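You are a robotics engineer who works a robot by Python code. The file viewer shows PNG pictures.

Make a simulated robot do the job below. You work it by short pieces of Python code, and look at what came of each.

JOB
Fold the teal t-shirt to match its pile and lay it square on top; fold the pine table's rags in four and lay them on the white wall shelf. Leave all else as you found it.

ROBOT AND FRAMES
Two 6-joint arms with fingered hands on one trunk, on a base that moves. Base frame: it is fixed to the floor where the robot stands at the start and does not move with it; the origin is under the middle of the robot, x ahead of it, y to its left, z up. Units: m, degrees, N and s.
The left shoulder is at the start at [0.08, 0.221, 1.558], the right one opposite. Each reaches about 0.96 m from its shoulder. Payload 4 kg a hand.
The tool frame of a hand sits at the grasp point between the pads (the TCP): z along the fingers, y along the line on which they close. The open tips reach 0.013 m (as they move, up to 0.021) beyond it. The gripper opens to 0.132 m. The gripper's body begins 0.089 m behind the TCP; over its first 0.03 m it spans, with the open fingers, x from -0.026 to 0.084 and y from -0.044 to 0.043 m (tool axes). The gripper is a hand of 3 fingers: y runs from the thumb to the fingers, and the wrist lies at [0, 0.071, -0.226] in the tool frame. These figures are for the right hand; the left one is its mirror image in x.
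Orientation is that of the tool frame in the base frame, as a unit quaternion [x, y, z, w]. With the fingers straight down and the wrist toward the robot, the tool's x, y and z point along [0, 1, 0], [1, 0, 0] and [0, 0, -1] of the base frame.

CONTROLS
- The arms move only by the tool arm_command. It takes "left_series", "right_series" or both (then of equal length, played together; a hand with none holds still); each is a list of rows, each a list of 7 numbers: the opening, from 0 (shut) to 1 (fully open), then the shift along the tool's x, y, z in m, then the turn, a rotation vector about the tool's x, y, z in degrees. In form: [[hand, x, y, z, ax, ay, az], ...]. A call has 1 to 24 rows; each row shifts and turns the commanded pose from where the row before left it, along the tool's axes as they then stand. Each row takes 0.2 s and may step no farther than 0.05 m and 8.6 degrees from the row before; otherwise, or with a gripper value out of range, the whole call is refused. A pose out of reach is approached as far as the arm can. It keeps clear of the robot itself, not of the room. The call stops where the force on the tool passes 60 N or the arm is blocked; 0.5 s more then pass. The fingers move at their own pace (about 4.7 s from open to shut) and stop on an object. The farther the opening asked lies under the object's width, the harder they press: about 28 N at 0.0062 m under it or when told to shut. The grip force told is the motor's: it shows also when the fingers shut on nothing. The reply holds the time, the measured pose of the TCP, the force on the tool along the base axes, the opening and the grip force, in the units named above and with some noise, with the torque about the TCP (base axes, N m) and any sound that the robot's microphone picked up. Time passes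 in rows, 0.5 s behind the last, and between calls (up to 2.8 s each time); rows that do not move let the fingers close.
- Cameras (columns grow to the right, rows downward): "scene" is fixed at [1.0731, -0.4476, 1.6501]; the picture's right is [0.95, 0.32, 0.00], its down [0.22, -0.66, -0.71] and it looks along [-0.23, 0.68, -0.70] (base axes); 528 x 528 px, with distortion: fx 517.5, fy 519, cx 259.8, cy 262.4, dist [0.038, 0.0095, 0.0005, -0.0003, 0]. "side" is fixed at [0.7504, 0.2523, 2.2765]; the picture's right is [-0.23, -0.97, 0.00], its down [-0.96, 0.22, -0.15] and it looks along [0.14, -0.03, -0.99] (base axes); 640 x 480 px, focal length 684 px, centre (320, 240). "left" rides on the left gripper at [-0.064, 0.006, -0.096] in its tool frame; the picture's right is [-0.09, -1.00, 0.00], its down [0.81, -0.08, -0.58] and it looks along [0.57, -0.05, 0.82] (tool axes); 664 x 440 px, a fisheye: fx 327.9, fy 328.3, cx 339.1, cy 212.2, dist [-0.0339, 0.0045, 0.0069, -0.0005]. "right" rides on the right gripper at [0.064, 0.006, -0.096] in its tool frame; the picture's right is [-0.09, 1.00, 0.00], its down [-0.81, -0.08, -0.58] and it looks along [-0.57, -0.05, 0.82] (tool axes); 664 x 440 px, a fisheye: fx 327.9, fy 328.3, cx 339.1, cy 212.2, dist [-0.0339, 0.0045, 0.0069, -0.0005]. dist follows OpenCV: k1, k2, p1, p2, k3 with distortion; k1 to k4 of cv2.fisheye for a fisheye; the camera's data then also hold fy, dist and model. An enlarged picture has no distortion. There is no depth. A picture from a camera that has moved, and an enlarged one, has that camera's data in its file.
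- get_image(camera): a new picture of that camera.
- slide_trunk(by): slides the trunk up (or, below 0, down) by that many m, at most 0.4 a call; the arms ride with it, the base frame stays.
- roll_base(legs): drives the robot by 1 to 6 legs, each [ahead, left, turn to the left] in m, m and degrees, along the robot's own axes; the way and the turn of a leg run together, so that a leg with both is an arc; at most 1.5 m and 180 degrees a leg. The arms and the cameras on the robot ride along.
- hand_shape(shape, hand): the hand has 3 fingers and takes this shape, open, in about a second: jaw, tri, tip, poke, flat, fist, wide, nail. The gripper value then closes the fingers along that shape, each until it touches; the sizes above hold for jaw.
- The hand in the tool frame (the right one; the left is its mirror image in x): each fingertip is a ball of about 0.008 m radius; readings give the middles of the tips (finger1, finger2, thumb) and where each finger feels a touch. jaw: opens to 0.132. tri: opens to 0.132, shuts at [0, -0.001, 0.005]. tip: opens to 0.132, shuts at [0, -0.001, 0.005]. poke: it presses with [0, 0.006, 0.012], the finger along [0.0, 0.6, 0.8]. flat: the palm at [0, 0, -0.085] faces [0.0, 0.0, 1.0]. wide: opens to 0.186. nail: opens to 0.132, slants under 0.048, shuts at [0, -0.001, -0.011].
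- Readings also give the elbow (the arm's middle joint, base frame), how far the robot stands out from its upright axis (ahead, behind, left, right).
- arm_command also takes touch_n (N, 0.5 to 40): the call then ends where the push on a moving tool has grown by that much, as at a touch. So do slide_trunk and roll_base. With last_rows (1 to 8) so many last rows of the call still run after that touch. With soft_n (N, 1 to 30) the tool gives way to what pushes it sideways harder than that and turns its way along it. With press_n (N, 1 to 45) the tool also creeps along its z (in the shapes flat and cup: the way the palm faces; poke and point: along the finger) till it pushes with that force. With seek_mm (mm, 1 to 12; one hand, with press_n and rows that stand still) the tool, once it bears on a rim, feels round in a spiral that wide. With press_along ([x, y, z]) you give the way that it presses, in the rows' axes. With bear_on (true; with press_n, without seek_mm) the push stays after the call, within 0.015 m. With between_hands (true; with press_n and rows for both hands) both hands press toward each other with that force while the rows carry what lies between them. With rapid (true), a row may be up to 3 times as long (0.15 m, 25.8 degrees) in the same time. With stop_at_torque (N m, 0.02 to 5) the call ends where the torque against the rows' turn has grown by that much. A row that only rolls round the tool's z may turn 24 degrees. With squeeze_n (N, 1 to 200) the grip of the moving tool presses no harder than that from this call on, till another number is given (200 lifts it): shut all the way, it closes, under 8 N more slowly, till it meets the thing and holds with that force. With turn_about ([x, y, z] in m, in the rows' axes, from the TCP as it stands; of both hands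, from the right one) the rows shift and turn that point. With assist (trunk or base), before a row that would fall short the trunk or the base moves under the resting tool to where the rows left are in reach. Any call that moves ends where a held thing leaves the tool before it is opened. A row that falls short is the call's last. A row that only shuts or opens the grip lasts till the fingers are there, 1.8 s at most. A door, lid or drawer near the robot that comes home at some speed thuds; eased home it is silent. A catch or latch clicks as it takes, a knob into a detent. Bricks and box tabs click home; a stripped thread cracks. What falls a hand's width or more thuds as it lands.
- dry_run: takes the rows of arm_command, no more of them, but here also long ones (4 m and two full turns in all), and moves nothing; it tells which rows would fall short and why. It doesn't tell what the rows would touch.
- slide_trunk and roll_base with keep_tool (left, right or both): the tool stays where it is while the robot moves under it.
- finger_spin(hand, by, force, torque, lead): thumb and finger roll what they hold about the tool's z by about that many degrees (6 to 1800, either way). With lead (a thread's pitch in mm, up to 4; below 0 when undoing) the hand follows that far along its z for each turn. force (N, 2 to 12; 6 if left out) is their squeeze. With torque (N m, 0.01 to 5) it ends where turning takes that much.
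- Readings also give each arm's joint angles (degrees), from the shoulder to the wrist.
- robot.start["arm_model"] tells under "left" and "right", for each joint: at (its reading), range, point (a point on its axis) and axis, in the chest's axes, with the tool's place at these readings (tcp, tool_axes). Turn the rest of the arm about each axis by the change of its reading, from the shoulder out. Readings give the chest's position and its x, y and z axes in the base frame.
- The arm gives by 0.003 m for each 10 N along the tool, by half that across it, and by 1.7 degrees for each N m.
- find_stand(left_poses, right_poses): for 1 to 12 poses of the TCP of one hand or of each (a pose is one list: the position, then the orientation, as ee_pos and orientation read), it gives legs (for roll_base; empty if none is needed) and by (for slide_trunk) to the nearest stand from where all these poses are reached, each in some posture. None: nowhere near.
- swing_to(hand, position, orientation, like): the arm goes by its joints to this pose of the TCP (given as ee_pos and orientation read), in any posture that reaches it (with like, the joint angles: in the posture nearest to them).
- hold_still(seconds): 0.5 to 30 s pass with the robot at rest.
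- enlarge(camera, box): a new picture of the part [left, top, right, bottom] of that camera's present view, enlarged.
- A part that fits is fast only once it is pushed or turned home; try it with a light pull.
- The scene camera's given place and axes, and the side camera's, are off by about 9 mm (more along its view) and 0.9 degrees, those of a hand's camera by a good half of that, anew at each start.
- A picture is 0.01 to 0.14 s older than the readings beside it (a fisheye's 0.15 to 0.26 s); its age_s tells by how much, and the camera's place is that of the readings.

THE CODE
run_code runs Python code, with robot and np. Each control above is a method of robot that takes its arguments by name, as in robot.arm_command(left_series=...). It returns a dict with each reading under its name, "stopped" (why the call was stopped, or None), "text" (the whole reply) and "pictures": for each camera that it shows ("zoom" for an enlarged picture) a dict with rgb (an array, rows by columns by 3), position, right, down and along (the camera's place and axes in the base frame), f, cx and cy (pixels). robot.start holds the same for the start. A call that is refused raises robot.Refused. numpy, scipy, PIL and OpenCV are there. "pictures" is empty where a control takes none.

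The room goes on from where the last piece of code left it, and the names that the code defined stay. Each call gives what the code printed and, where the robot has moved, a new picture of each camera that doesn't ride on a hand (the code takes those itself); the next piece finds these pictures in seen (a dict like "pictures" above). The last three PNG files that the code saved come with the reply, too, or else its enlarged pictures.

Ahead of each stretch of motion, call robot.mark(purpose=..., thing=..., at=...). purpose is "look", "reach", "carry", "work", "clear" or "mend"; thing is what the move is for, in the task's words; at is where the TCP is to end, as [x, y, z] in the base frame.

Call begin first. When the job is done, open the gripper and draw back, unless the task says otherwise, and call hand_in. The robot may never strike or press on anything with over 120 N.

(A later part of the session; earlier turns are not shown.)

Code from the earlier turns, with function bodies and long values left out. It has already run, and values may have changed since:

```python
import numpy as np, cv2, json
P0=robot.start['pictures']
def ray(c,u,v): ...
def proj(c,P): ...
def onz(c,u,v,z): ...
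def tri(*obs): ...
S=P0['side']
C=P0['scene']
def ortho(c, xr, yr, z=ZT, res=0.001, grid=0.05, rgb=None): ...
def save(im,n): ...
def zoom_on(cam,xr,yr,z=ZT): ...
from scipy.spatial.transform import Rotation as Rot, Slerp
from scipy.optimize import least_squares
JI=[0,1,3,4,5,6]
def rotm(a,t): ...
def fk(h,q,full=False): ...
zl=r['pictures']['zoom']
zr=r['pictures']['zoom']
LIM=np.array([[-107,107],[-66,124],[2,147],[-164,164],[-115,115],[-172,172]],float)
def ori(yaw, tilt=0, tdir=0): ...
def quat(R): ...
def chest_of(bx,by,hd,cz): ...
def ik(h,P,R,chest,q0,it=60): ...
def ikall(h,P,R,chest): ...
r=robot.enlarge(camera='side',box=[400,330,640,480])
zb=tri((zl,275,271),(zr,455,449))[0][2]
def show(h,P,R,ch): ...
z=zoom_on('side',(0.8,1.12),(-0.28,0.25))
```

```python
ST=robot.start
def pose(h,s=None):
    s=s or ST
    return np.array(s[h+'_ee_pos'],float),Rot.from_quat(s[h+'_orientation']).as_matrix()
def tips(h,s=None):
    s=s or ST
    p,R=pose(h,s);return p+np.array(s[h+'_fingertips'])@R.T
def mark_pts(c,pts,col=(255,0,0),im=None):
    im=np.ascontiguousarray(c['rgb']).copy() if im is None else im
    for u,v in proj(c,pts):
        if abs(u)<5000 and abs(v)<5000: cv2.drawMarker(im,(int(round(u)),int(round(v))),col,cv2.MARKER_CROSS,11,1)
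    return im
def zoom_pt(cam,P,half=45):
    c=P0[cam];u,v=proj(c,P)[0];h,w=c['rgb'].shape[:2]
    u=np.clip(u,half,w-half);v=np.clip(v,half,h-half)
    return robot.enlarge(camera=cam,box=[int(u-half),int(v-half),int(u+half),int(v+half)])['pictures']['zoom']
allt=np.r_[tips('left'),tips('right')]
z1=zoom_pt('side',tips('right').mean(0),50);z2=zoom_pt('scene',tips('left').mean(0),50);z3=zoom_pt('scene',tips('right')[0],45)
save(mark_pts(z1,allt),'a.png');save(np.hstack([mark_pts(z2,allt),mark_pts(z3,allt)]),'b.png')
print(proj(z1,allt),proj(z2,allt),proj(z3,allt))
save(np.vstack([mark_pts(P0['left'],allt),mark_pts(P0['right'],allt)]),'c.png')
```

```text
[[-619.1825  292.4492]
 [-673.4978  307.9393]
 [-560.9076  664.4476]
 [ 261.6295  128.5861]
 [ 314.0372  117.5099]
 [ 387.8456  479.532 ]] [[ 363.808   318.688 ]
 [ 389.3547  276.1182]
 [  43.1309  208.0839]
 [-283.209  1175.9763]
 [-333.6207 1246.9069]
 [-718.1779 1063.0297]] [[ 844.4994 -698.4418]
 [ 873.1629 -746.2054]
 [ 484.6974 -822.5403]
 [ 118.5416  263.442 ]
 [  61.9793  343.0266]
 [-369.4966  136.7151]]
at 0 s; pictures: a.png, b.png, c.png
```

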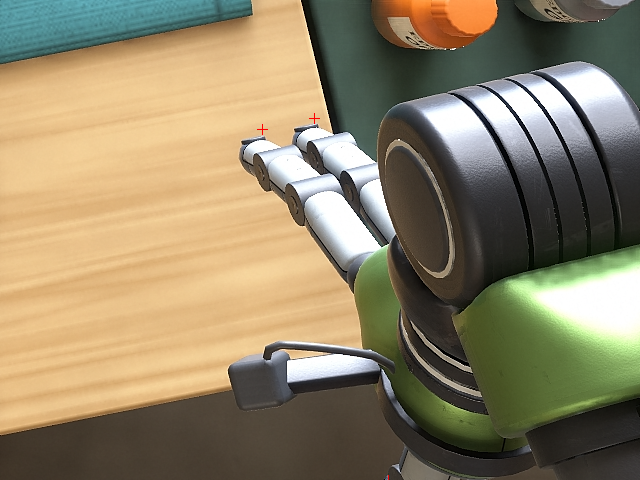

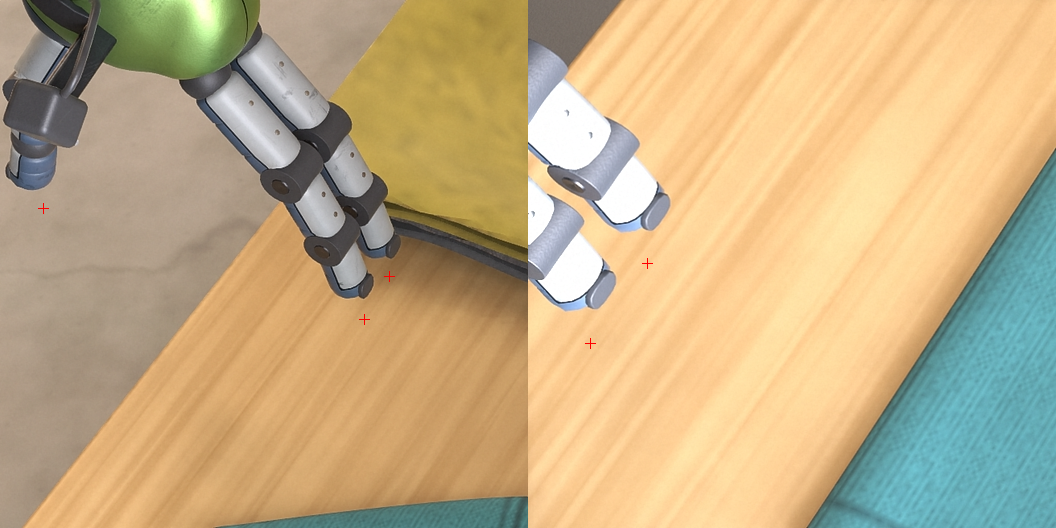

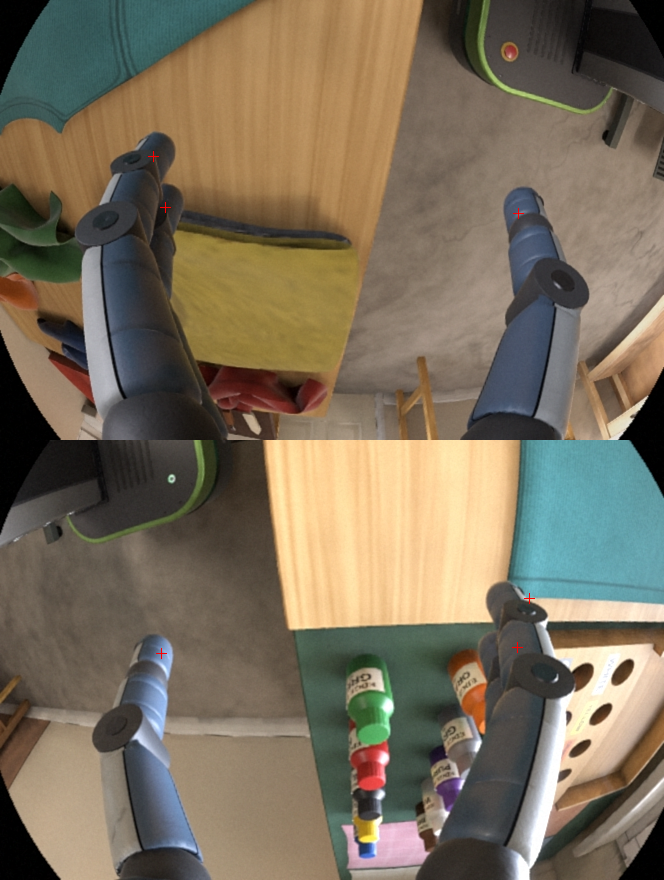

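```python
START=robot.start; z_start={'z1':z1,'z2':z2,'z3':z3}
def upd(r,verbose=True):
    global ST
    if 'left_ee_pos' in r: ST=r
    if verbose:
        print('t',r.get('time_s'),'stopped',r.get('stopped'))
        for h in ['left','right']:
            print(' ',h,np.array(r[h+'_ee_pos']),'F',r[h+'_contact_force'],'open',r[h+'_opening'],'ff',r[h+'_finger_force'],'q',r[h+'_joint angles'])
    return r
robot.mark(purpose='reach',thing='teal t-shirt',at=[0.54,0.18,0.88])
r=upd(robot.roll_base(legs=[[0.275,0.135,-16]],keep_tool='both'));print(r['text'])
if not r['stopped']:
    r=upd(robot.slide_trunk(by=-0.17,keep_tool='both'));print(r['text'])
```

```text
t 1.2 stopped None
  left [0.5391 0.1831 0.8791] F [0.6, 0.8, -0.5] open 0.1319 ff 0.0 q [-4.0, 26.3, 0.0, 47.2, 3.1, -113.5, 4.7]
  right [ 0.522  -0.2171  0.8785] F [0.1, -0.1, 0.0] open 0.1319 ff 0.2 q [-0.6, 23.0, 0.0, 52.5, 0.1, -115.5, 0.1]
time_s: 1.2
left_ee_pos: [0.5391, 0.1831, 0.8791]
left_orientation: [0.708, 0.706, 0.0, -0.001]
left_contact_force: [0.6, 0.8, -0.5]
left_ft_torque: [-0.13, 0.11, 0.03]
left_opening: 0.1319
left_finger_force: 0.0
left_shape: jaw
left_fingertips: [[-0.0119, 0.0747, 0.0056], [0.0117, 0.0737, 0.0052], [0.0002, -0.0755, 0.0039]]
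left_joint angles: [-4.0, 26.3, 0.0, 47.2, 3.1, -113.5, 4.7]
left_elbow: [0.292, 0.209, 1.239]
right_ee_pos: [0.522, -0.2171, 0.8785]
right_orientation: [0.708, 0.706, -0.001, -0.001]
right_contact_force: [0.1, -0.1, 0.0]
right_ft_torque: [0.01, 0.0, -0.02]
right_opening: 0.1319
right_finger_force: 0.2
right_shape: jaw
right_fingertips: [[0.0114, 0.0745, 0.0045], [-0.0115, 0.0739, 0.005], [-0.0003, -0.075, 0.0047]]
right_joint angles: [-0.6, 23.0, 0.0, 52.5, 0.1, -115.5, 0.1]
right_elbow: [0.269, -0.217, 1.228]
trunk travel left (down, up): [-0.811, 0.029]
robot x, y, heading: [0.0066, 0.004, -0.7]
stands out: [0.66, 0.29, 0.3, 0.29]
chest position: [0.0129, 0.0039, 1.5579]
chest axes: [[0.9999, -0.0101, -0.0017], [0.0101, 0.9999, 0.0005], [0.0017, -0.0005, 1.0]]
cut short: leg 1
t 1.9 stopped None
  left [0.5397 0.1837 0.8785] F [0.3, 0.1, -0.2] open 0.1319 ff 0.1 q [-4.0, 26.3, 0.0, 47.3, 3.1, -113.5, 4.7]
  right [ 0.523  -0.2165  0.8771] F [-0.1, -0.3, 0.1] open 0.1319 ff 0.0 q [-0.6, 23.1, 0.0, 52.2, 0.1, -115.2, 0.1]
time_s: 1.9
left_ee_pos: [0.5397, 0.1837, 0.8785]
left_orientation: [0.708, 0.706, -0.001, -0.002]
left_contact_force: [0.3, 0.1, -0.2]
left_ft_torque: [-0.01, 0.05, 0.01]
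left_opening: 0.1319
left_finger_force: 0.1
left_shape: jaw
left_fingertips: [[-0.0119, 0.0747, 0.0056], [0.0117, 0.0737, 0.0052], [0.0002, -0.0755, 0.0039]]
left_joint angles: [-4.0, 26.3, 0.0, 47.3, 3.1, -113.5, 4.7]
left_elbow: [0.292, 0.209, 1.239]
right_ee_pos: [0.523, -0.2165, 0.8771]
right_orientation: [0.708, 0.706, -0.001, -0.001]
right_contact_force: [-0.1, -0.3, 0.1]
right_ft_torque: [0.06, -0.03, -0.02]
right_opening: 0.1319
right_finger_force: 0.0
right_shape: jaw
right_fingertips: [[0.0114, 0.0745, 0.0045], [-0.0115, 0.0739, 0.005], [-0.0003, -0.075, 0.0047]]
right_joint angles: [-0.6, 23.1, 0.0, 52.2, 0.1, -115.2, 0.1]
right_elbow: [0.27, -0.217, 1.228]
right hand out of reach, approached as far as the arm can: row 1
trunk travel left (down, up): [-0.809, 0.031]
robot x, y, heading: [0.0067, 0.0039, -0.7]
stands out: [0.66, 0.29, 0.3, 0.29]
chest position: [0.0143, 0.0043, 1.5579]
chest axes: [[0.9999, -0.01, -0.0025], [0.01, 0.9999, 0.0002], [0.0025, -0.0002, 1.0]]
at 2 s; pictures: scene, side
```

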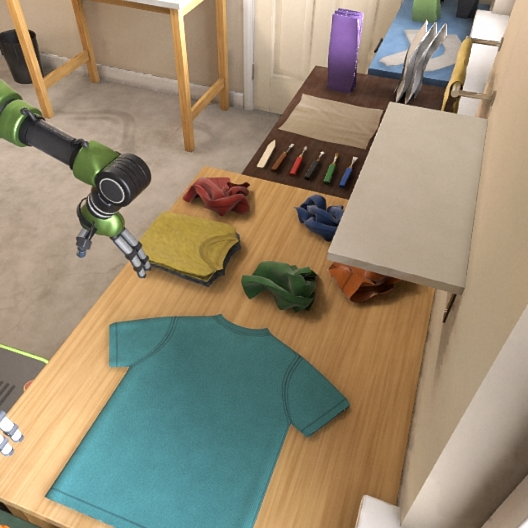

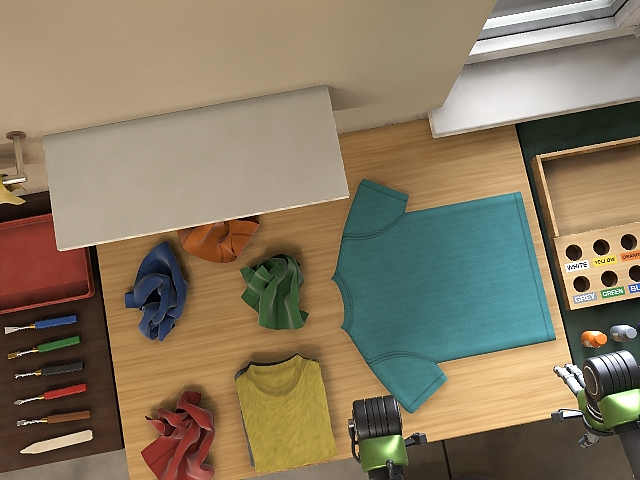

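```python
from scipy.interpolate import PchipInterpolator, CubicSpline
HS=['left','right']
GR={'left':1.0,'right':1.0}   # last commanded opening (fraction)
def chest_now(s=None):
    s=s or ST
    return (np.array(s['chest position']),np.array(s['chest axes']))
def qnow(h): return np.array([ST[h+'_joint angles'][j] for j in JI])
def chest_now(s=None):
    s=s or ST
    A=np.array(s['chest axes']); hd=s['robot x, y, heading'][2]
    if np.sign(A[1,0])!=np.sign(np.sin(np.radians(hd))): A=A.T
    return (np.array(s['chest position']),A)
def dense(h,wps,start=None,n=200):
    # wps: list of (P,R,open_m or None); smooth curve through them; knots evenly spaced
    p0,R0=start if start is not None else pose(h)
    Ps=[p0]+[np.array(w[0],float) for w in wps];Rs=[R0]
    for w in wps: Rs.append(Rs[-1] if w[1] is None else w[1])
    k=np.arange(len(Ps));s=np.linspace(0,k[-1],n*k[-1]+1)
    P=PchipInterpolator(k,np.array(Ps))(s) if len(Ps)>2 else np.array(Ps[0])+np.outer(s,Ps[1]-Ps[0])
    R=Slerp(k,Rot.from_matrix(np.array(Rs)))(s)
    g=[];cur=GR[h]
    for w in wps:
        if len(w)>2 and w[2] is not None: cur=min(1,w[2]/0.132)
        g.append(cur)
    G=np.array(g)[np.minimum(np.maximum(np.ceil(s-1e-9).astype(int)-1,0),len(g)-1)]
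    return P,R,G
def plan(left=None,right=None,v=0.035,w=8.0,ease=True,start={},nmin=1):
    D={h:dense(h,x,start.get(h)) for h,x in (('left',left),('right',right)) if x}
    cost=0
    for P,R,G in D.values():
        cost=np.maximum(cost,np.maximum(np.linalg.norm(np.diff(P,axis=0),axis=1)/v,np.degrees((R[:-1].inv()*R[1:]).magnitude())/w))
    c=np.r_[0,np.cumsum(cost+1e-7)];T=c[-1]
    if ease and T>2.5:
        m=int(np.ceil(T-2*0.55));wt=np.r_[0.55,np.ones(m),0.55] if T<6 else np.r_[0.4,0.8,np.ones(int(np.ceil(T-2.3))),0.75,0.35]
    else: wt=np.ones(max(nmin,int(np.ceil(T))))
    u=np.cumsum(wt)/wt.sum()*T
    idx=np.clip(np.round(np.interp(u,c,np.arange(len(c)))).astype(int),0,len(c)-1);idx[-1]=len(c)-1
    return {h:[(P[i],R[i].as_matrix(),float(G[i])) for i in idx] for h,(P,R,G) in D.items()}
def to_rows(h,seq,start=None):
    p,R=start if start is not None else pose(h);rows=[]
    for P,Rn,g in seq:
        rows.append([float(g)]+(R.T@(P-p)).tolist()+np.degrees(Rot.from_matrix(R.T@Rn).as_rotvec()).tolist());p,R=P,Rn
    return rows
def segd(a,b,c,d):
    t=np.linspace(0,1,12)[:,None];A=a+t*(b-a);B=c+t*(d-c)
    return np.linalg.norm(A[:,None]-B[None],axis=2).min()
def caps(h,q,ch):
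    P,T,pts,ax=fk(h,q,True);cp,cR=ch;W=lambda x:cp+cR@x;sx=1 if h=='right' else -1
    tl=lambda *a:W(P+T@np.array(a))
    return [('upper',W(pts[1]),W(pts[2]),0.055),('fore',W(pts[2]),W(pts[4]),0.048),('wrist',W(pts[4]-0.025*ax[4]),W(pts[4]+0.025*ax[4]),0.047),
            ('palm',W(pts[4]),tl(0,0,-0.115),0.042),('cam',tl(sx*0.03,0.006,-0.11),tl(sx*0.068,0.006,-0.105),0.018),('fing',tl(0,0,-0.09),tl(0,0,-0.012),0.025)]
BOX={'shelf':([0.995,0.135,1.05],[1.25,0.67,1.085]),'table':([0.5,-0.27,0.7],[1.2,0.71,0.78]),'wall':([1.19,-1,0],[2,2,3]),'sill':([1.10,-1,0.8],[1.3,-0.06,0.93])}
def boxd(a,b,lo,hi):
    A=a+np.linspace(0,1,15)[:,None]*(b-a);return np.linalg.norm(np.maximum(0,np.maximum(np.array(lo)-A,A-np.array(hi))),axis=1).min()
def check(pl,ch=None,q0=None,verbose=True):
    ch=ch or chest_now();q={h:(np.array(q0[h]) if q0 and h in q0 else qnow(h)) for h in HS}
    n=len(next(iter(pl.values())));bad=[];marg={h:(999,) for h in pl};dq={h:0 for h in pl};cl=(9,);env=(9,)
    for i in range(n):
        for h in pl:
            qq,e=ik(h,pl[h][i][0],pl[h][i][1],ch,q[h]);dq[h]=max(dq[h],np.abs(qq-q[h]).max());q[h]=qq
            if e>1.5e-3: bad.append((h,i,round(e,3)))
            m=np.minimum(qq-LIM[:,0],LIM[:,1]-qq);marg[h]=min(marg[h],(round(m.min()),int(m.argmin()),i))
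        A=caps('left',q['left'],ch);B=caps('right',q['right'],ch)
        for a in A:
            for b in B: cl=min(cl,(round(segd(a[1],a[2],b[1],b[2])-a[3]-b[3],3),a[0],b[0],i))
        for h,X in (('L',A),('R',B)):
            for a in X:
                for k,(lo,hi) in BOX.items():
                    if a[0]=='fing' and k=='table':continue
                    env=min(env,(round(boxd(a[1],a[2],lo,hi)-a[3],3),h,a[0],k,i))
    if verbose: print('rows',n,'bad',bad[:4],len(bad),'margin',marg,'dq',{h:round(x) for h,x in dq.items()},'arms',cl,'env',env,'qend',{h:np.round(q[h]).astype(int).tolist() for h in pl})
    return len(bad)==0,q
def run(pl,verbose=True,**kw):
    rows={h:to_rows(h,pl[h]) for h in pl};n=len(next(iter(rows.values())))
    k=int(np.ceil(n/24));cuts=[round(i*n/k) for i in range(k+1)]
    for a,b in zip(cuts[:-1],cuts[1:]):
        r=robot.arm_command(**{h+'_series':rows[h][a:b] for h in rows},**kw)
        for h in rows: GR[h]=rows[h][b-1][0]
        upd(r,verbose and (b==n or r['stopped']))
        ex=[l for l in r['text'].split('\n') if not any(l.startswith(x) for x in ('time_s','left_','right_','trunk travel','robot x','stands out','chest '))]
        if ex: print('  >>',ex)
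        if r['stopped']: break
    return r
def dry(pl):
    rows={h:to_rows(h,pl[h]) for h in pl}
    print(robot.dry_run(**{h+'_series':rows[h][:24] for h in rows})['text'])
pl=plan(left=[([0.57,0.13,0.885],ori(-90),0.05),([0.62,0.072,0.87],ori(-182),0.05)],right=[([0.60,-0.22,0.885],ori(-82),0.05),([0.685,-0.222,0.87],ori(-165),0.05)],w=8.5)
check(pl);dry(pl)
```

```text
rows 24 bad [] 0 margin {'left': (2, 4, 0), 'right': (1, 4, 0)} dq {'left': 11, 'right': 10} arms (np.float64(0.188), 'wrist', 'wrist', 23) env (np.float64(0.163), 'L', 'palm', 'table', 23) qend {'left': [-18, 19, 57, -17, -38, -154], 'right': [2, 31, 38, 22, -32, 148]}
every row is in reach
left fingertips at the last pose, as now bent (base frame): [[0.546, 0.086, 0.866], [0.545, 0.062, 0.866], [0.694, 0.069, 0.867]]
right fingertips at the last pose, as now bent (base frame): [[0.616, -0.253, 0.866], [0.61, -0.229, 0.866], [0.757, -0.202, 0.867]]
at 2 s; pictures: scene, side
```

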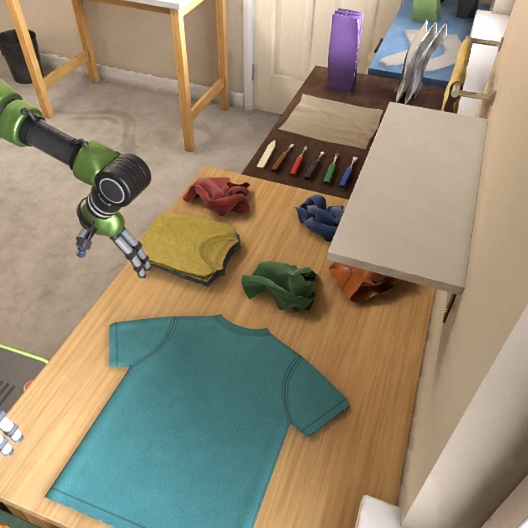

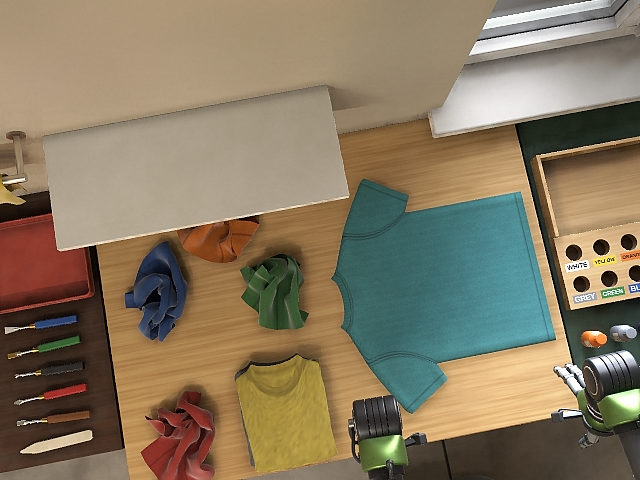

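```python
pl=plan(left=[([0.57,0.13,0.885],ori(-90),0.042),([0.62,0.072,0.87],ori(-182),0.042)],right=[([0.60,-0.22,0.885],ori(-82),0.04),([0.685,-0.222,0.87],ori(-165),0.04)],w=8.5)
robot.mark(purpose='reach',thing='teal t-shirt',at=[0.62,0.072,0.87])
r=run(pl)
def snap(*cams): return {c:robot.get_image(camera=c)['pictures'][c] for c in cams}
CAL0={'st':ST,'pics':snap('left','right'),'zs':[zoom_pt('side',pose(h)[0],60) for h in HS],'zc':[zoom_pt('scene',pose(h)[0],50) for h in HS]}
print(ST['left_fingertips'],ST['right_fingertips'])
if not r['stopped']:
    r=upd(robot.roll_base(legs=[[0.27,0.132,-15.3]],keep_tool='both'));print(r['text'].split('\n')[-6:])
    if not r['stopped'] and 'cut short' not in r['text']:
        r=upd(robot.slide_trunk(by=-0.17,keep_tool='both'));print(r['text'].split('\n')[-6:])
pp=snap('left','right');save(np.vstack([pp['left']['rgb'],pp['right']['rgb']]),'a.png')
```

```text
t 8.1 stopped None
  left [0.6192 0.0713 0.8705] F [-0.3, 0.2, 0.4] open 0.0418 ff 0.0 q [-17.9, 18.3, 0.0, 58.3, -17.2, -39.1, -153.6]
  right [ 0.6844 -0.2225  0.8714] F [-0.4, -0.6, 0.3] open 0.0395 ff 0.1 q [2.0, 29.0, 0.0, 41.6, 20.9, -33.3, 148.7]
  >> ["left joints allow a turn about the tool's z of: [10.0, -80.0]", "right joints allow a turn about the tool's z of: [10.0, -40.0]"]
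[[-0.0114, 0.0285, 0.0062], [0.0118, 0.0291, 0.0064], [-0.0003, -0.0303, 0.004]] [[0.0129, 0.0275, 0.0051], [-0.0122, 0.028, 0.005], [-0.0007, -0.0288, 0.004]]
t 14.8 stopped None
  left [0.6117 0.0718 0.8716] F [0.3, 0.3, -0.4] open 0.0418 ff 0.1 q [-45.9, -19.6, 0.0, 100.0, -38.5, -63.4, -107.8]
  right [ 0.6764 -0.2223  0.8713] F [0.2, -0.1, 0.0] open 0.0395 ff 0.1 q [2.8, -7.9, 0.0, 90.1, 27.6, -50.9, 134.5]
['right_elbow: [0.292, -0.133, 1.181]', 'trunk travel left (down, up): [-0.811, 0.029]', 'robot x, y, heading: [0.2892, 0.0984, -15.6]', 'stands out: [0.52, 0.29, 0.36, 0.3]', 'chest position: [0.2902, 0.0962, 1.5579]', 'chest axes: [[0.9615, -0.2748, -0.0011], [0.2748, 0.9615, -0.0002], [0.0011, -0.0001, 1.0]]']
t 17.7 stopped None
  left [0.6117 0.0713 0.8727] F [-0.3, 0.1, -0.7] open 0.0418 ff 0.0 q [-45.9, -20.5, 0.0, 129.0, -33.9, -86.2, -124.9]
  right [ 0.6762 -0.223   0.8721] F [-0.3, -0.6, 0.6] open 0.0395 ff 0.1 q [2.9, -7.9, 0.0, 118.5, 21.7, -76.7, 147.5]
['right_elbow: [0.291, -0.133, 1.014]', 'trunk travel left (down, up): [-0.641, 0.199]', 'robot x, y, heading: [0.2891, 0.0984, -15.6]', 'stands out: [0.52, 0.29, 0.37, 0.3]', 'chest position: [0.2899, 0.0957, 1.3903]', 'chest axes: [[0.9615, -0.2747, -0.0011], [0.2747, 0.9615, 0.0002], [0.0011, -0.0005, 1.0]]']
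at 18 s; pictures: scene, side, a.png
```

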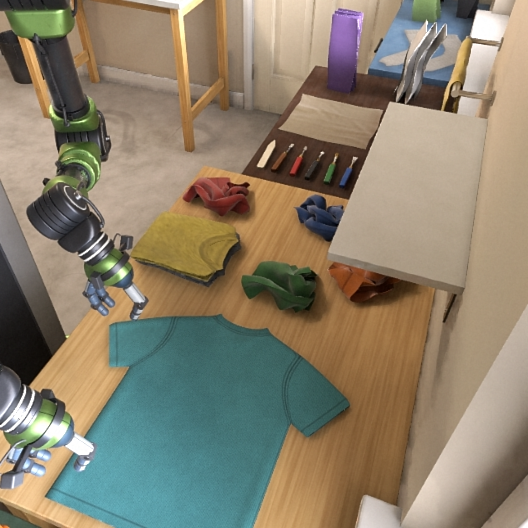

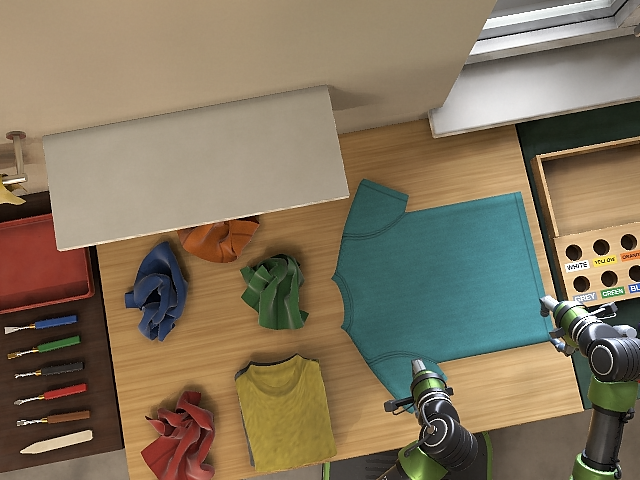

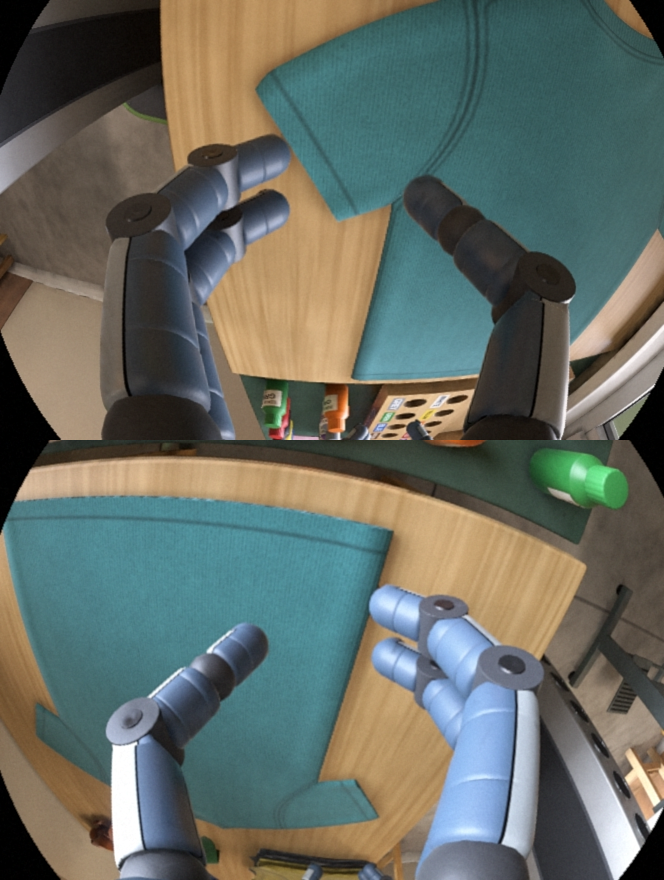

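```python
CAL1={'st':ST,'pics':pp}
allt=np.r_[tips('left'),tips('right')]
zs=[zoom_pt('side',tips(h).mean(0),42) for h in HS];zc=[zoom_pt('scene',tips(h).mean(0),44) for h in HS]
CAL1['zs']=zs;CAL1['zc']=zc
save(np.hstack([mark_pts(z,allt) for z in zs]),'a.png');save(np.hstack([mark_pts(z,allt) for z in zc]),'b.png')
for z,h in zip(zs+zc,HS+HS): print(h,proj(z,tips(h)).round(0).tolist())
save(np.vstack([cv2.resize(mark_pts(pp[h],tips(h))[50:280,200:500],None,fx=3,fy=3,interpolation=cv2.INTER_CUBIC) for h in HS]),'c.png')
for h in HS: print(proj(pp[h],tips(h)))
```

```text
left [[304.0, 307.0], [369.0, 296.0], [302.0, 134.0]]
right [[383.0, 274.0], [324.0, 309.0], [270.0, 152.0]]
left [[231.0, 226.0], [190.0, 278.0], [369.0, 297.0]]
right [[177.0, 314.0], [211.0, 215.0], [416.0, 272.0]]
[[260.1965 158.7325]
 [260.8554 211.405 ]
 [417.0686 200.7118]]
[[415.7929 161.2343]
 [415.0223 219.2673]
 [264.4099 207.5883]]
at 18 s; pictures: a.png, b.png, c.png
```

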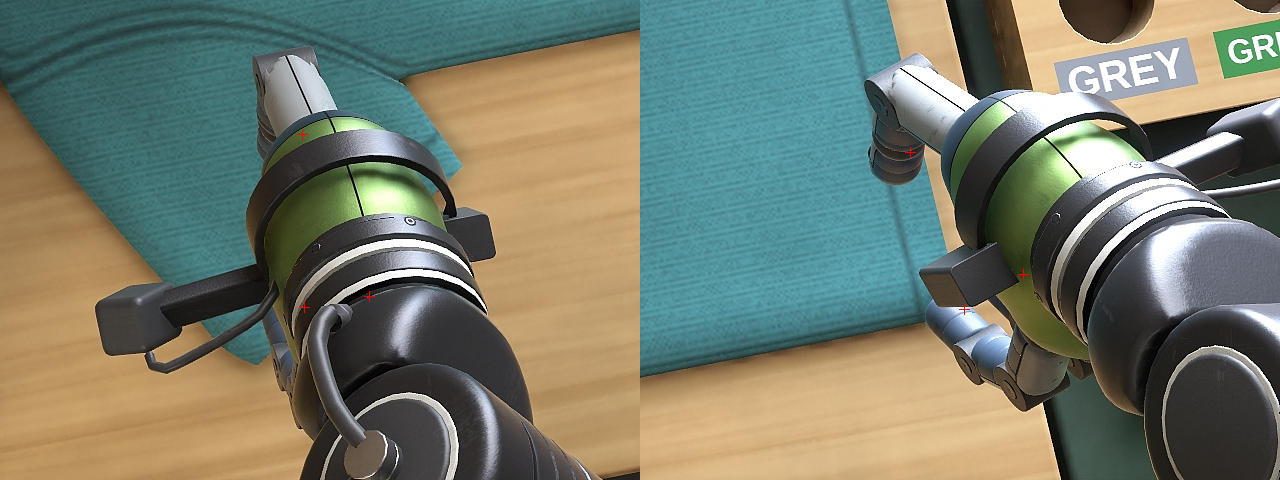

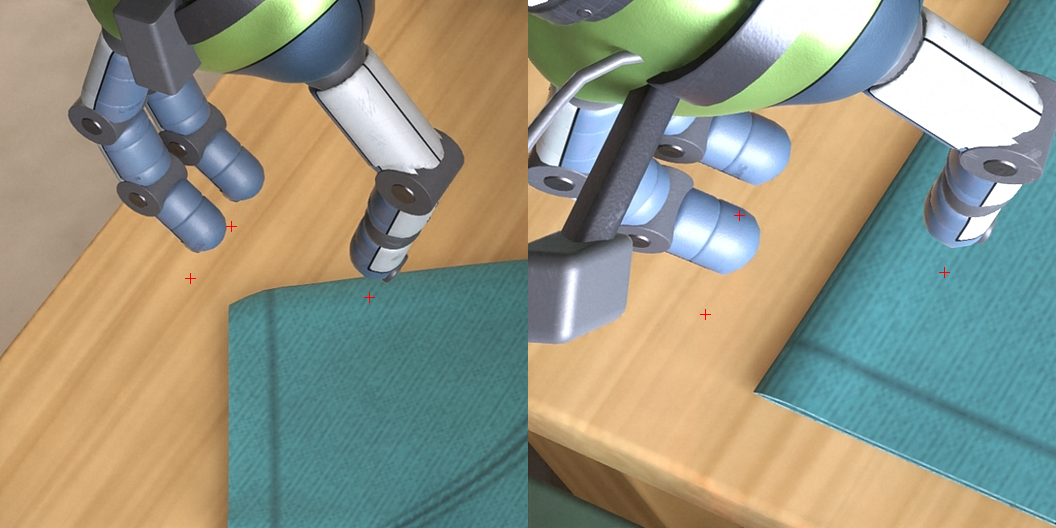

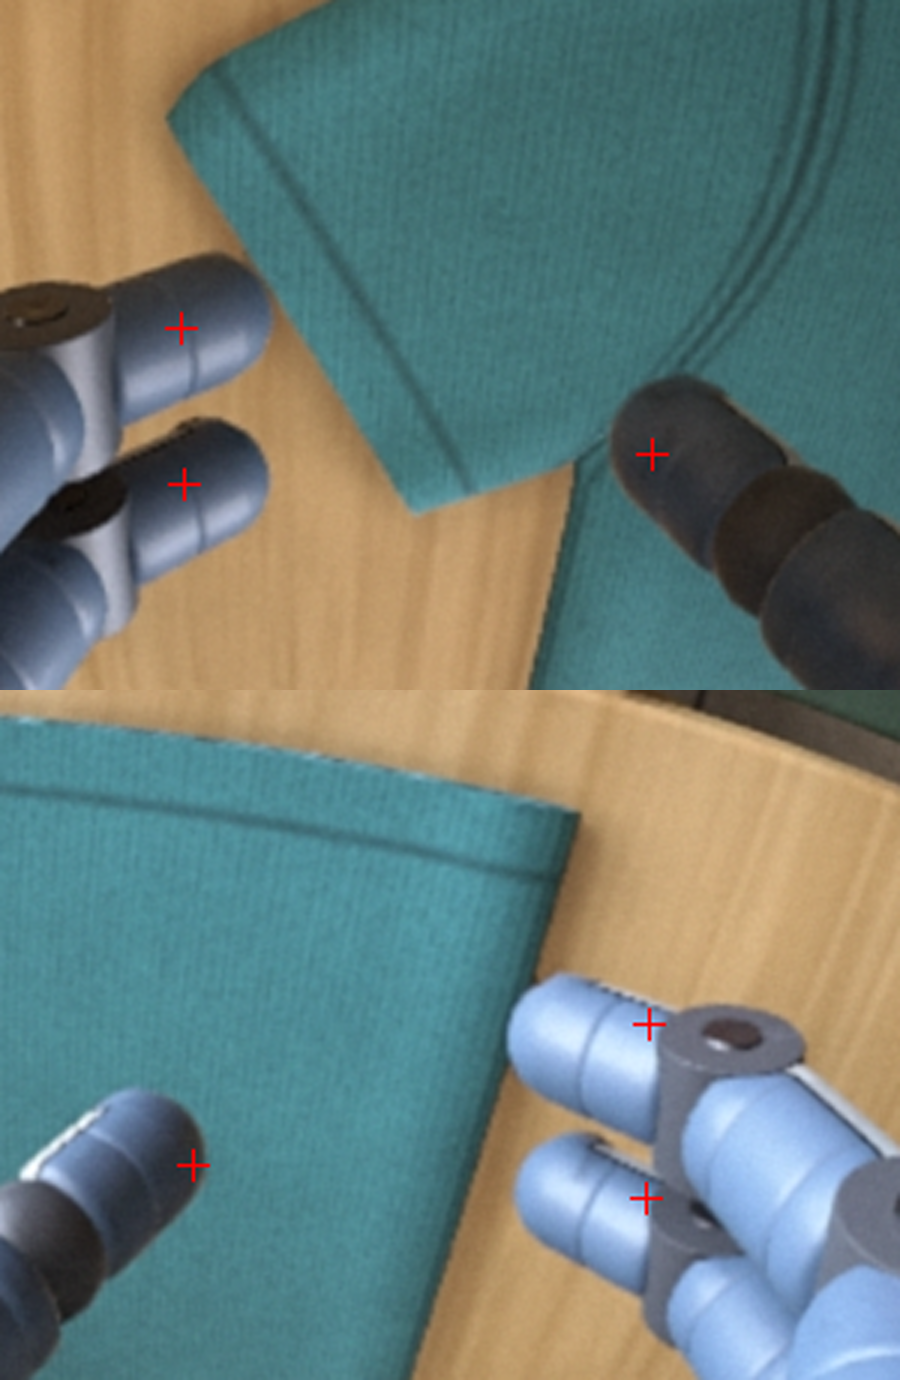

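```python
def crops(items,half=10,sc=7,cols=8):
    tiles=[]
    for name,c,u,v in items:
        M=np.array([[sc,0,-sc*(u-half)],[0,sc,-sc*(v-half)]],float)
        t=cv2.warpAffine(c['rgb'],M,(2*half*sc,2*half*sc),flags=cv2.INTER_CUBIC)
        cv2.circle(t,(half*sc,half*sc),2,(255,0,0),-1);cv2.putText(t,name,(2,12),0,0.4,(255,255,255),1);t[:,0]=255;t[0]=255;tiles.append(t)
    while len(tiles)%cols: tiles.append(np.zeros_like(tiles[0]))
    return np.vstack([np.hstack(tiles[i:i+cols]) for i in range(0,len(tiles),cols)])
OB={'hemN':{'S':(555,340),'C':(47,496),'L1':(354,378),'R1':(392,91)},
'hemF':{'S':(522,192),'R1':(5,78)},
'slvNb':{'S':(447,379),'C':(110,367),'L1':(338,221),'R1':(356,340)},
'slvNt':{'S':(412,413),'C':(109,324),'L1':(256,89),'R1':(378,379)},
'pitN':{'S':(438,363),'C':(130,366),'L1':(391,204),'R1':(319,341)},
'neckN':{'S':(341,328),'C':(221,314),'L0':(61,133),'R1':(221,388)},
'neckF':{'S':(331,278),'C':(267,329)},
'slvFt':{'S':(362,179),'C':(349,404),'R1':(36,297)},
'slvFb':{'S':(409,196),'C':(306,437),'R1':(37,264)},
'pitF':{'S':(405,213),'C':(291,423)},
'tabNR':{'R0':(289,190),'R1':(585,126),'S':(584,410)}}
CM={'S':S,'C':C,'L0':P0['left'],'R0':P0['right'],'L1':pp['left'],'R1':pp['right']}
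save(crops([(k+' '+c,CM[c],*uv) for k,o in OB.items() for c,uv in o.items()]),'a.png')
```

```text
at 18 s; pictures: a.png
```

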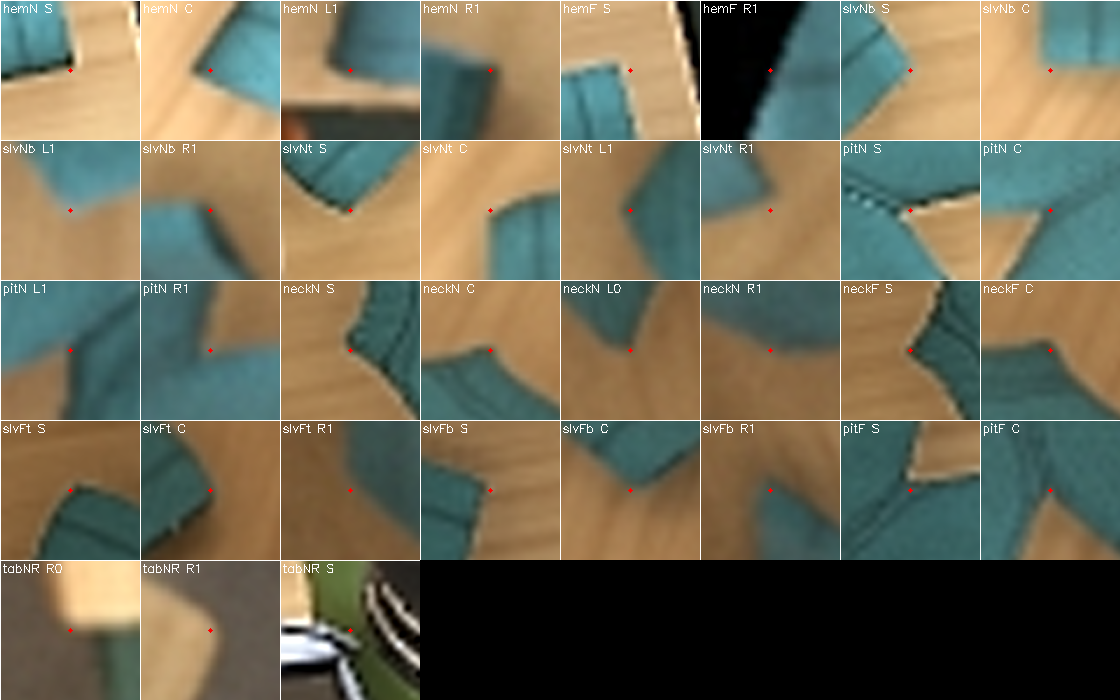

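```python
OB={'hemN':{'S':(555.5,339.5),'C':(44.5,496.2),'L1':(351,378),'R1':(393,90.3)},
'hemF':{'S':(520.2,191)},
'slvNb':{'S':(447,378.5),'C':(108.5,366.8),'L1':(338,221),'R1':(355.7,339)},
'slvNt':{'S':(412,413),'C':(109,323.7),'L1':(255,89),'R1':(378.3,376.3)},
'pitN':{'S':(436.5,363.3),'C':(128.7,366.2),'L1':(391,204),'R1':(317.5,342)},
'neckN':{'S':(340.4,327.3),'C':(221,313.6),'L0':(61,133.3)},
'neckF':{'S':(331,278),'C':(266.7,327.6)},
'slvFt':{'S':(362.5,178.3),'C':(349.3,404),'R1':(35.5,294)},
'slvFb':{'S':(408.5,195),'C':(306,436.8),'R1':(36.5,262.5)},
'pitF':{'S':(404.6,211.7),'C':(290.6,423.7)},
'tabNR':{'R0':(288,189.7),'R1':(586.5,125.5)}}
def corr(c,x):
    d=dict(c);B=np.stack([c['right'],c['down'],c['along']],1);B=B/np.linalg.norm(B,axis=0)
    Bn=B@Rot.from_rotvec(x[3:6]).as_matrix()
    d['position']=np.array(c['position'])+B@x[:3];d['right'],d['down'],d['along']=Bn.T;return d
def cr(x,y): return ((x+.5)/3-.5+200,(y+.5)/3-.5+50)
tL1,tR1=tips('left',CAL1['st']),tips('right',CAL1['st']);tL0,tR0=tips('left',START),tips('right',START)
TO=[('left',pp['left'],tL1,[cr(208,315),cr(215,472),cr(675,440)],1,1.0),('right',pp['right'],tR1,[cr(573,350),cr(572,502),cr(138,463)],1,1.0),
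('scene',zc[0],tL1,[(238,175),(200,226),(375,254)],1,4),('scene',zc[1],tR1,[(195,238),(228,148),(429,215)],1,4),('side',zs[1],tR1[1:],[(308,321),(253,161)],1,4),
('side',z1,tR0[:2],[(256,158),(308,147)],0,5),('scene',z2,tL0,[(350,278),(378,240),(32,168)],0,5),('scene',z3,tR0[:2],[(109,207),(54,285)],0,5)]
names=list(OB);CN={'S':'side','C':'scene','L0':'left','L1':'left','R0':'right','R1':'right'};CI={'side':0,'scene':1,'left':2,'right':3}
def odo(P,o): # current frame -> start frame
    return (np.atleast_2d(P)-[0.7,0,0])@rotm([0,0,1],o[2]).T+[0.7+o[0],o[1],0]
def res(x):
    cx=x[:24].reshape(4,6);o=x[24:27];zt=x[27];pts=x[28:].reshape(-1,2);r=[]
    for i in range(4): r+=list(cx[i,:3]/(0.008 if i<2 else 0.004))+list(cx[i,3:]/np.radians(0.7 if i<2 else 0.45))
    r+=list(o/[0.01,0.01,0.015])
    for k,p in zip(names,pts):
        P=np.r_[p,zt+(0 if k.startswith('tab') else 0.003)]
        for c,uv in OB[k].items():
            PP=odo(P,o) if c in('L0','R0') else P
            r+=list((proj(corr(CM[c],cx[CI[CN[c]]]),PP)[0]-uv)/(0.6 if c in 'SC' else 1.3))
    for n,c,T,uv,cur,sg in TO:
        TT=T if cur else odo(T,-o)
        r+=list(((proj(corr(c,cx[CI[n]]),TT)-np.array(uv))/sg).ravel())
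    return np.array(r)
x0=np.r_[np.zeros(27),0.785,np.concatenate([onz(CM[list(OB[k])[0]],*list(OB[k].values())[0],0.785)[:2] for k in names])]
sol=least_squares(res,x0);x=sol.x
print('rms',np.sqrt(np.mean(sol.fun**2)),np.abs(sol.fun).max());print(x[:24].reshape(4,6),x[24:27],'zt',x[27])
SH={k:p for k,p in zip(names,x[28:].reshape(-1,2))};print(SH);print(sol.fun.round(1))
CX={k:x[:24].reshape(4,6)[i] for k,i in CI.items()};ZT=x[27]
```

```text
rms 0.751016879890765 3.5315061846140168
[[ 0.0024 -0.0033  0.0069 -0.0024  0.0034 -0.0067]
 [-0.0055 -0.0067 -0.0108 -0.0173  0.0046 -0.0117]
 [-0.0031  0.0018 -0.0011  0.0007 -0.0026  0.0007]
 [ 0.0076 -0.0004 -0.0055 -0.0058  0.008  -0.0092]] [ 0.0068  0.0032 -0.0007] zt 0.781901172829577
{'hemN': array([ 0.6414, -0.2515]), 'hemF': array([ 0.9733, -0.2621]), 'slvNb': array([ 0.6119, -0.0043]), 'slvNt': array([0.5589, 0.088 ]), 'pitN': array([0.6484, 0.0107]), 'neckN': array([0.7693, 0.1935]), 'neckF': array([0.8761, 0.19  ]), 'slvFt': array([1.0778, 0.0723]), 'slvFb': array([ 1.018 , -0.0169]), 'pitF': array([ 0.9845, -0.0013]), 'tabNR': array([ 0.486, -0.271])}
[ 0.3 -0.4  0.9 -0.2  0.3 -0.6 -0.7 -0.8 -1.3 -1.4  0.4 -1.  -0.8  0.4 -0.3  0.1 -0.3  0.1  1.9 -0.1 -1.4 -0.7  1.  -1.2  0.7  0.3 -0.   0.1  0.1 -0.4  0.1
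  0.3 -0.4 -0.2  0.1  0.   0.   0.9  0.6  0.1  0.1 -0.4 -0.7 -1.4 -0.6 -1.   0.8  0.3  1.1  0.1  0.4  0.1  0.6  0.1  0.3  0.4 -0.6  0.   0.6 -0.1  0.   0.3
 -0.9 -0.6 -0.8  0.1  0.1  0.3  0.2  0.4 -0.2  0.4 -0.1  0.3  0.1  0.6  0.7 -0.7  0.6  0.2  0.3  0.2 -1.   0.4 -0.5 -0.1 -0.5  0.1  0.   0.2  0.1  1.1 -0.3
 -1.5  0.2  0.3  0.  -0.8 -3.5  0.6  1.6  0.9  2.2  0.5  0.9 -0.1  0.9  0.5 -0.9 -0.2  2.  -0.2  0.4 -0.  -2.  -0.9 -0.3 -0.2  0.3  0.1 -1.1  0.2 -1.1  0.
  0.7 -0.4 -0.1  0.1 -0.1 -0.3 -0.7 -0.4 -0.8]
at 18 s; pictures: none, as the robot has not moved
```

```python
def cam(c,name): return corr(c,CX[name])
def snap(*cams): return {c:cam(robot.get_image(camera=c)['pictures'][c],c) for c in cams}
def zoom_on(name,xr,yr,z=None):
    z=ZT if z is None else z
    c=cam(P0[name],name); uv=proj(c,[[x,y,z] for x in xr for y in yr]); h,w=c['rgb'].shape[:2]
    b=[max(0,int(uv[:,0].min())),max(0,int(uv[:,1].min())),min(w,int(uv[:,0].max())+1),min(h,int(uv[:,1].max())+1)]
    return cam(robot.enlarge(camera=name,box=b)['pictures']['zoom'],name)
def top(name,xr,yr,z=None,res=0.0007):
    z=ZT+0.004 if z is None else z
    return ortho(zoom_on(name,xr,yr,z),xr,yr,z,res)
def hands(n='h.png'):
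    p=snap('left','right');save(np.vstack([p['left']['rgb'],p['right']['rgb']]),n);return p
def lev(yaw,h): return ori(yaw,1.2,yaw)   # thumb a little lower, so that all three tips stand level
O=(SH['hemN']+SH['hemF'])/2;V=(SH['neckN']+SH['neckF'])/2-O;V/=np.linalg.norm(V);U=np.array([V[1],-V[0]])
def sh(u,v,z): return np.r_[O+u*U+v*V,z]
def uv_(p): return np.array([(p[:2]-O)@U,(p[:2]-O)@V])
print({k:uv_(p).round(3) for k,p in SH.items()})
gl=np.array([0.609,0.070,0.804]);gr=sh(-0.135,0.028,0.804)
pl=plan(left=[(gl,lev(-182,'left'))],right=[(gr,lev(-170,'right'))],v=0.025);check(pl)
robot.mark(purpose='reach',thing='teal t-shirt',at=gl.tolist())
r=run(pl)
def still(h,n,g=None): return [[GR[h] if g is None else g,0,0,0,0,0,0] for _ in range(n)]
r=upd(robot.arm_command(left_series=still('left',5),right_series=still('right',5),press_n=7));print(r['text'])
hands()
```

```text
{'hemN': array([-0.166, -0.   ]), 'hemF': array([0.166, 0.   ]), 'slvNb': array([-0.204,  0.246]), 'slvNt': array([-0.26 ,  0.336]), 'pitN': array([-0.168,  0.262]), 'neckN': array([-0.053,  0.449]), 'neckF': array([0.053, 0.449]), 'slvFt': array([0.259, 0.338]), 'slvFb': array([0.202, 0.247]), 'pitF': array([0.168, 0.261]), 'tabNR': array([-0.321, -0.025])}
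rows 4 bad [] 0 margin {'left': (20, 2, 0), 'right': (23, 5, 2)} dq {'left': 4, 'right': 4} arms (np.float64(0.162), 'wrist', 'fore', 3) env (np.float64(0.097), 'L', 'palm', 'table', 3) qend {'left': [-45, -21, 118, -33, -77, -119], 'right': [2, -9, 108, 19, -65, 149]}
t 19.9 stopped None
  left [0.6097 0.0701 0.8029] F [-0.5, 0.4, -0.2] open 0.0418 ff 0.0 q [-45.4, -21.3, 0.0, 118.1, -33.5, -76.8, -118.8]
  right [ 0.675  -0.224   0.8025] F [-0.2, -0.4, 0.3] open 0.0395 ff 0.0 q [1.6, -9.5, 0.0, 108.5, 18.6, -64.6, 149.5]
  >> ["left joints allow a turn about the tool's z of: [40.0, -50.0]", "right joints allow a turn about the tool's z of: [10.0, -80.0]"]
t 21.1 stopped None
  left [0.6097 0.0698 0.7955] F [0.8, 1.7, 9.1] open 0.0426 ff 0.1 q [-45.4, -21.3, 0.0, 116.7, -33.9, -75.6, -117.9]
  right [ 0.6749 -0.224   0.7959] F [0.4, -0.9, 5.8] open 0.0395 ff 0.0 q [1.8, -9.7, 0.0, 107.3, 19.1, -63.0, 148.7]
time_s: 21.1
left_ee_pos: [0.6097, 0.0698, 0.7955]
left_orientation: [-0.694, 0.72, 0.005, -0.007]
left_contact_force: [0.8, 1.7, 9.1]
left_mean force: [0.02, 0.43, 1.86]
left_ft_torque: [-0.06, 0.06, 0.01]
left_opening: 0.0426
left_finger_force: 0.1
left_shape: jaw
left_fingertips: [[-0.0123, 0.0291, 0.0052], [0.0123, 0.0288, 0.0049], [-0.0003, -0.0303, 0.004]]
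left_joint angles: [-45.4, -21.3, 0.0, 116.7, -33.9, -75.6, -117.9]
left_elbow: [0.378, 0.375, 1.028]
right_ee_pos: [0.6749, -0.224, 0.7959]
right_orientation: [0.767, -0.642, -0.002, 0.007]
right_contact_force: [0.4, -0.9, 5.8]
right_mean force: [0.04, -0.15, 1.86]
right_ft_torque: [0.08, -0.19, 0.0]
right_opening: 0.0395
right_finger_force: 0.0
right_shape: jaw
right_fingertips: [[0.0129, 0.0275, 0.0051], [-0.0122, 0.028, 0.005], [-0.0007, -0.0288, 0.004]]
right_joint angles: [1.8, -9.7, 0.0, 107.3, 19.1, -63.0, 148.7]
right_elbow: [0.28, -0.13, 1.015]
left joints allow a turn about the tool's z of: [40.0, -60.0]
right joints allow a turn about the tool's z of: [10.0, -80.0]
trunk travel left (down, up): [-0.641, 0.199]
robot x, y, heading: [0.2891, 0.0984, -15.6]
stands out: [0.53, 0.29, 0.37, 0.29]
chest position: [0.2886, 0.0965, 1.3907]
chest axes: [[0.9615, -0.2747, 0.0], [0.2747, 0.9615, -0.0002], [0.0001, 0.0001, 1.0]]
at 21 s; pictures: scene, side, h.png
```

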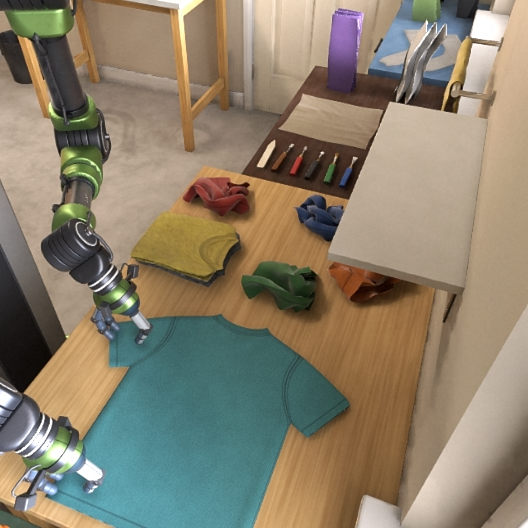

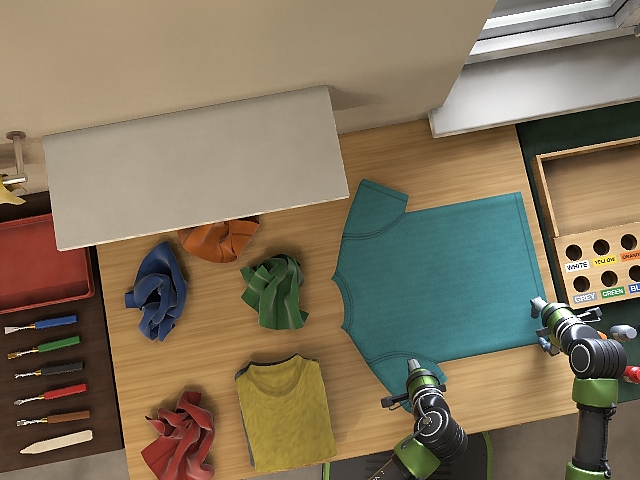

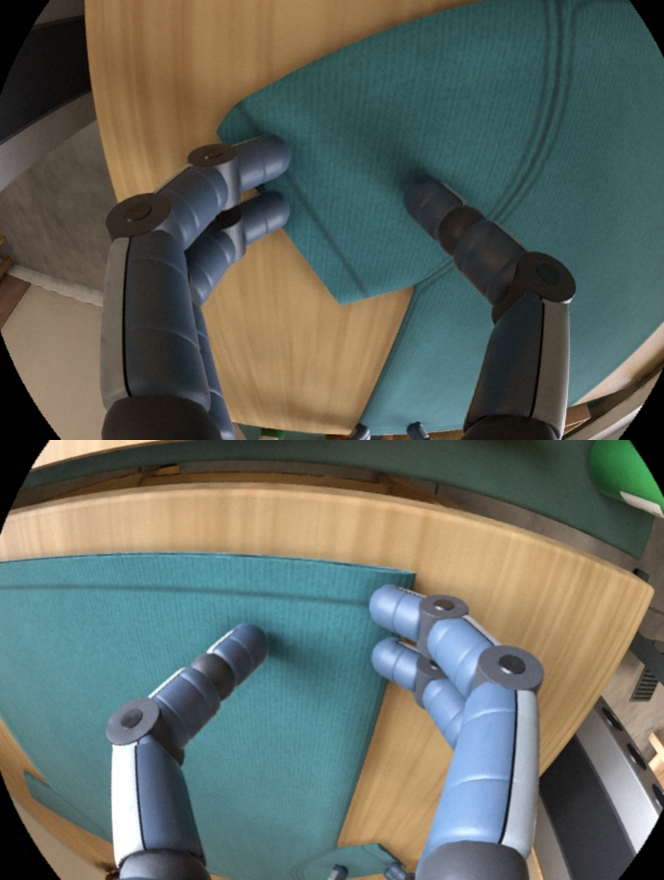

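```python
def close_rows(h,n,k=-0.5,extra=2):
    # k: share of the closing that the TCP follows along tool y (-0.5: thumb stays, +0.5: fingers stay)
    o=GR[h]*0.132;rows=[]
    for i in range(1,n+1): rows.append([max(0.,o*(1-i/n)/0.132),0,k*o/n,0,0,0,0])
    return rows+[[0.,0,0,0,0,0,0]]*extra
def pinch(hs,k={},press=7,step=0.0042,**kw):
    n=int(np.ceil(max(GR[h] for h in hs)*0.132/step));n=min(n,22)
    r=upd(robot.arm_command(**{h+'_series':close_rows(h,n,k.get(h,0)) for h in hs},press_n=press,**kw))
    for h in hs: GR[h]=0.;print(h,r[h+'_fingertips'])
    print([l for l in r['text'].split('\n') if 'touch' in l or 'feel' in l or 'hold' in l])
    return r
robot.mark(purpose='work',thing='teal t-shirt',at=[0.63,0.07,0.796])
r=pinch(HS,{'left':-0.5,'right':-0.5});print(r['text'])
hands()
```

```text
t 24.1 stopped None
  left [0.6296 0.0687 0.7922] F [-2.1, 1.1, 8.7] open 0.0103 ff 28.3 q [-41.4, -19.5, 0.0, 114.9, -32.4, -73.4, -121.5]
  right [ 0.693  -0.221   0.7924] F [-2.4, -1.1, 7.6] open 0.0099 ff 27.8 q [0.2, -7.0, 0.0, 104.2, 17.9, -62.4, 150.4]
left [[-0.0122, 0.0075, 0.0019], [0.0118, 0.006, 0.0021], [-0.0003, -0.0056, -0.0008]]
right [[0.0113, 0.0061, 0.002], [-0.0117, 0.0072, 0.002], [-0.0003, -0.0036, -0.0007]]
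[]
time_s: 24.1
left_ee_pos: [0.6296, 0.0687, 0.7922]
left_orientation: [-0.693, 0.72, 0.005, -0.009]
left_contact_force: [-2.1, 1.1, 8.7]
left_mean force: [-1.83, 1.04, 7.9]
left_ft_torque: [-0.07, 0.04, -0.01]
left_opening: 0.0103
left_finger_force: 28.3
left_shape: jaw
left_fingertips: [[-0.0122, 0.0075, 0.0019], [0.0118, 0.006, 0.0021], [-0.0003, -0.0056, -0.0008]]
left_joint angles: [-41.4, -19.5, 0.0, 114.9, -32.4, -73.4, -121.5]
left_elbow: [0.378, 0.362, 1.024]
right_ee_pos: [0.693, -0.221, 0.7924]
right_orientation: [0.766, -0.643, -0.004, 0.009]
right_contact_force: [-2.4, -1.1, 7.6]
right_mean force: [-2.37, -1.02, 7.08]
right_ft_torque: [0.02, -0.03, 0.01]
right_opening: 0.0099
right_finger_force: 27.8
right_shape: jaw
right_fingertips: [[0.0113, 0.0061, 0.002], [-0.0117, 0.0072, 0.002], [-0.0003, -0.0036, -0.0007]]
right_joint angles: [0.2, -7.0, 0.0, 104.2, 17.9, -62.4, 150.4]
right_elbow: [0.297, -0.136, 1.014]
left joints allow a turn about the tool's z of: [40.0, -60.0]
right joints allow a turn about the tool's z of: [10.0, -90.0]
trunk travel left (down, up): [-0.641, 0.199]
robot x, y, heading: [0.289, 0.0984, -15.6]
stands out: [0.53, 0.29, 0.35, 0.29]
chest position: [0.288, 0.0964, 1.3905]
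chest axes: [[0.9615, -0.2748, 0.0004], [0.2748, 0.9615, 0.0001], [-0.0004, 0.0, 1.0]]
at 24 s; pictures: scene, side, h.png
```

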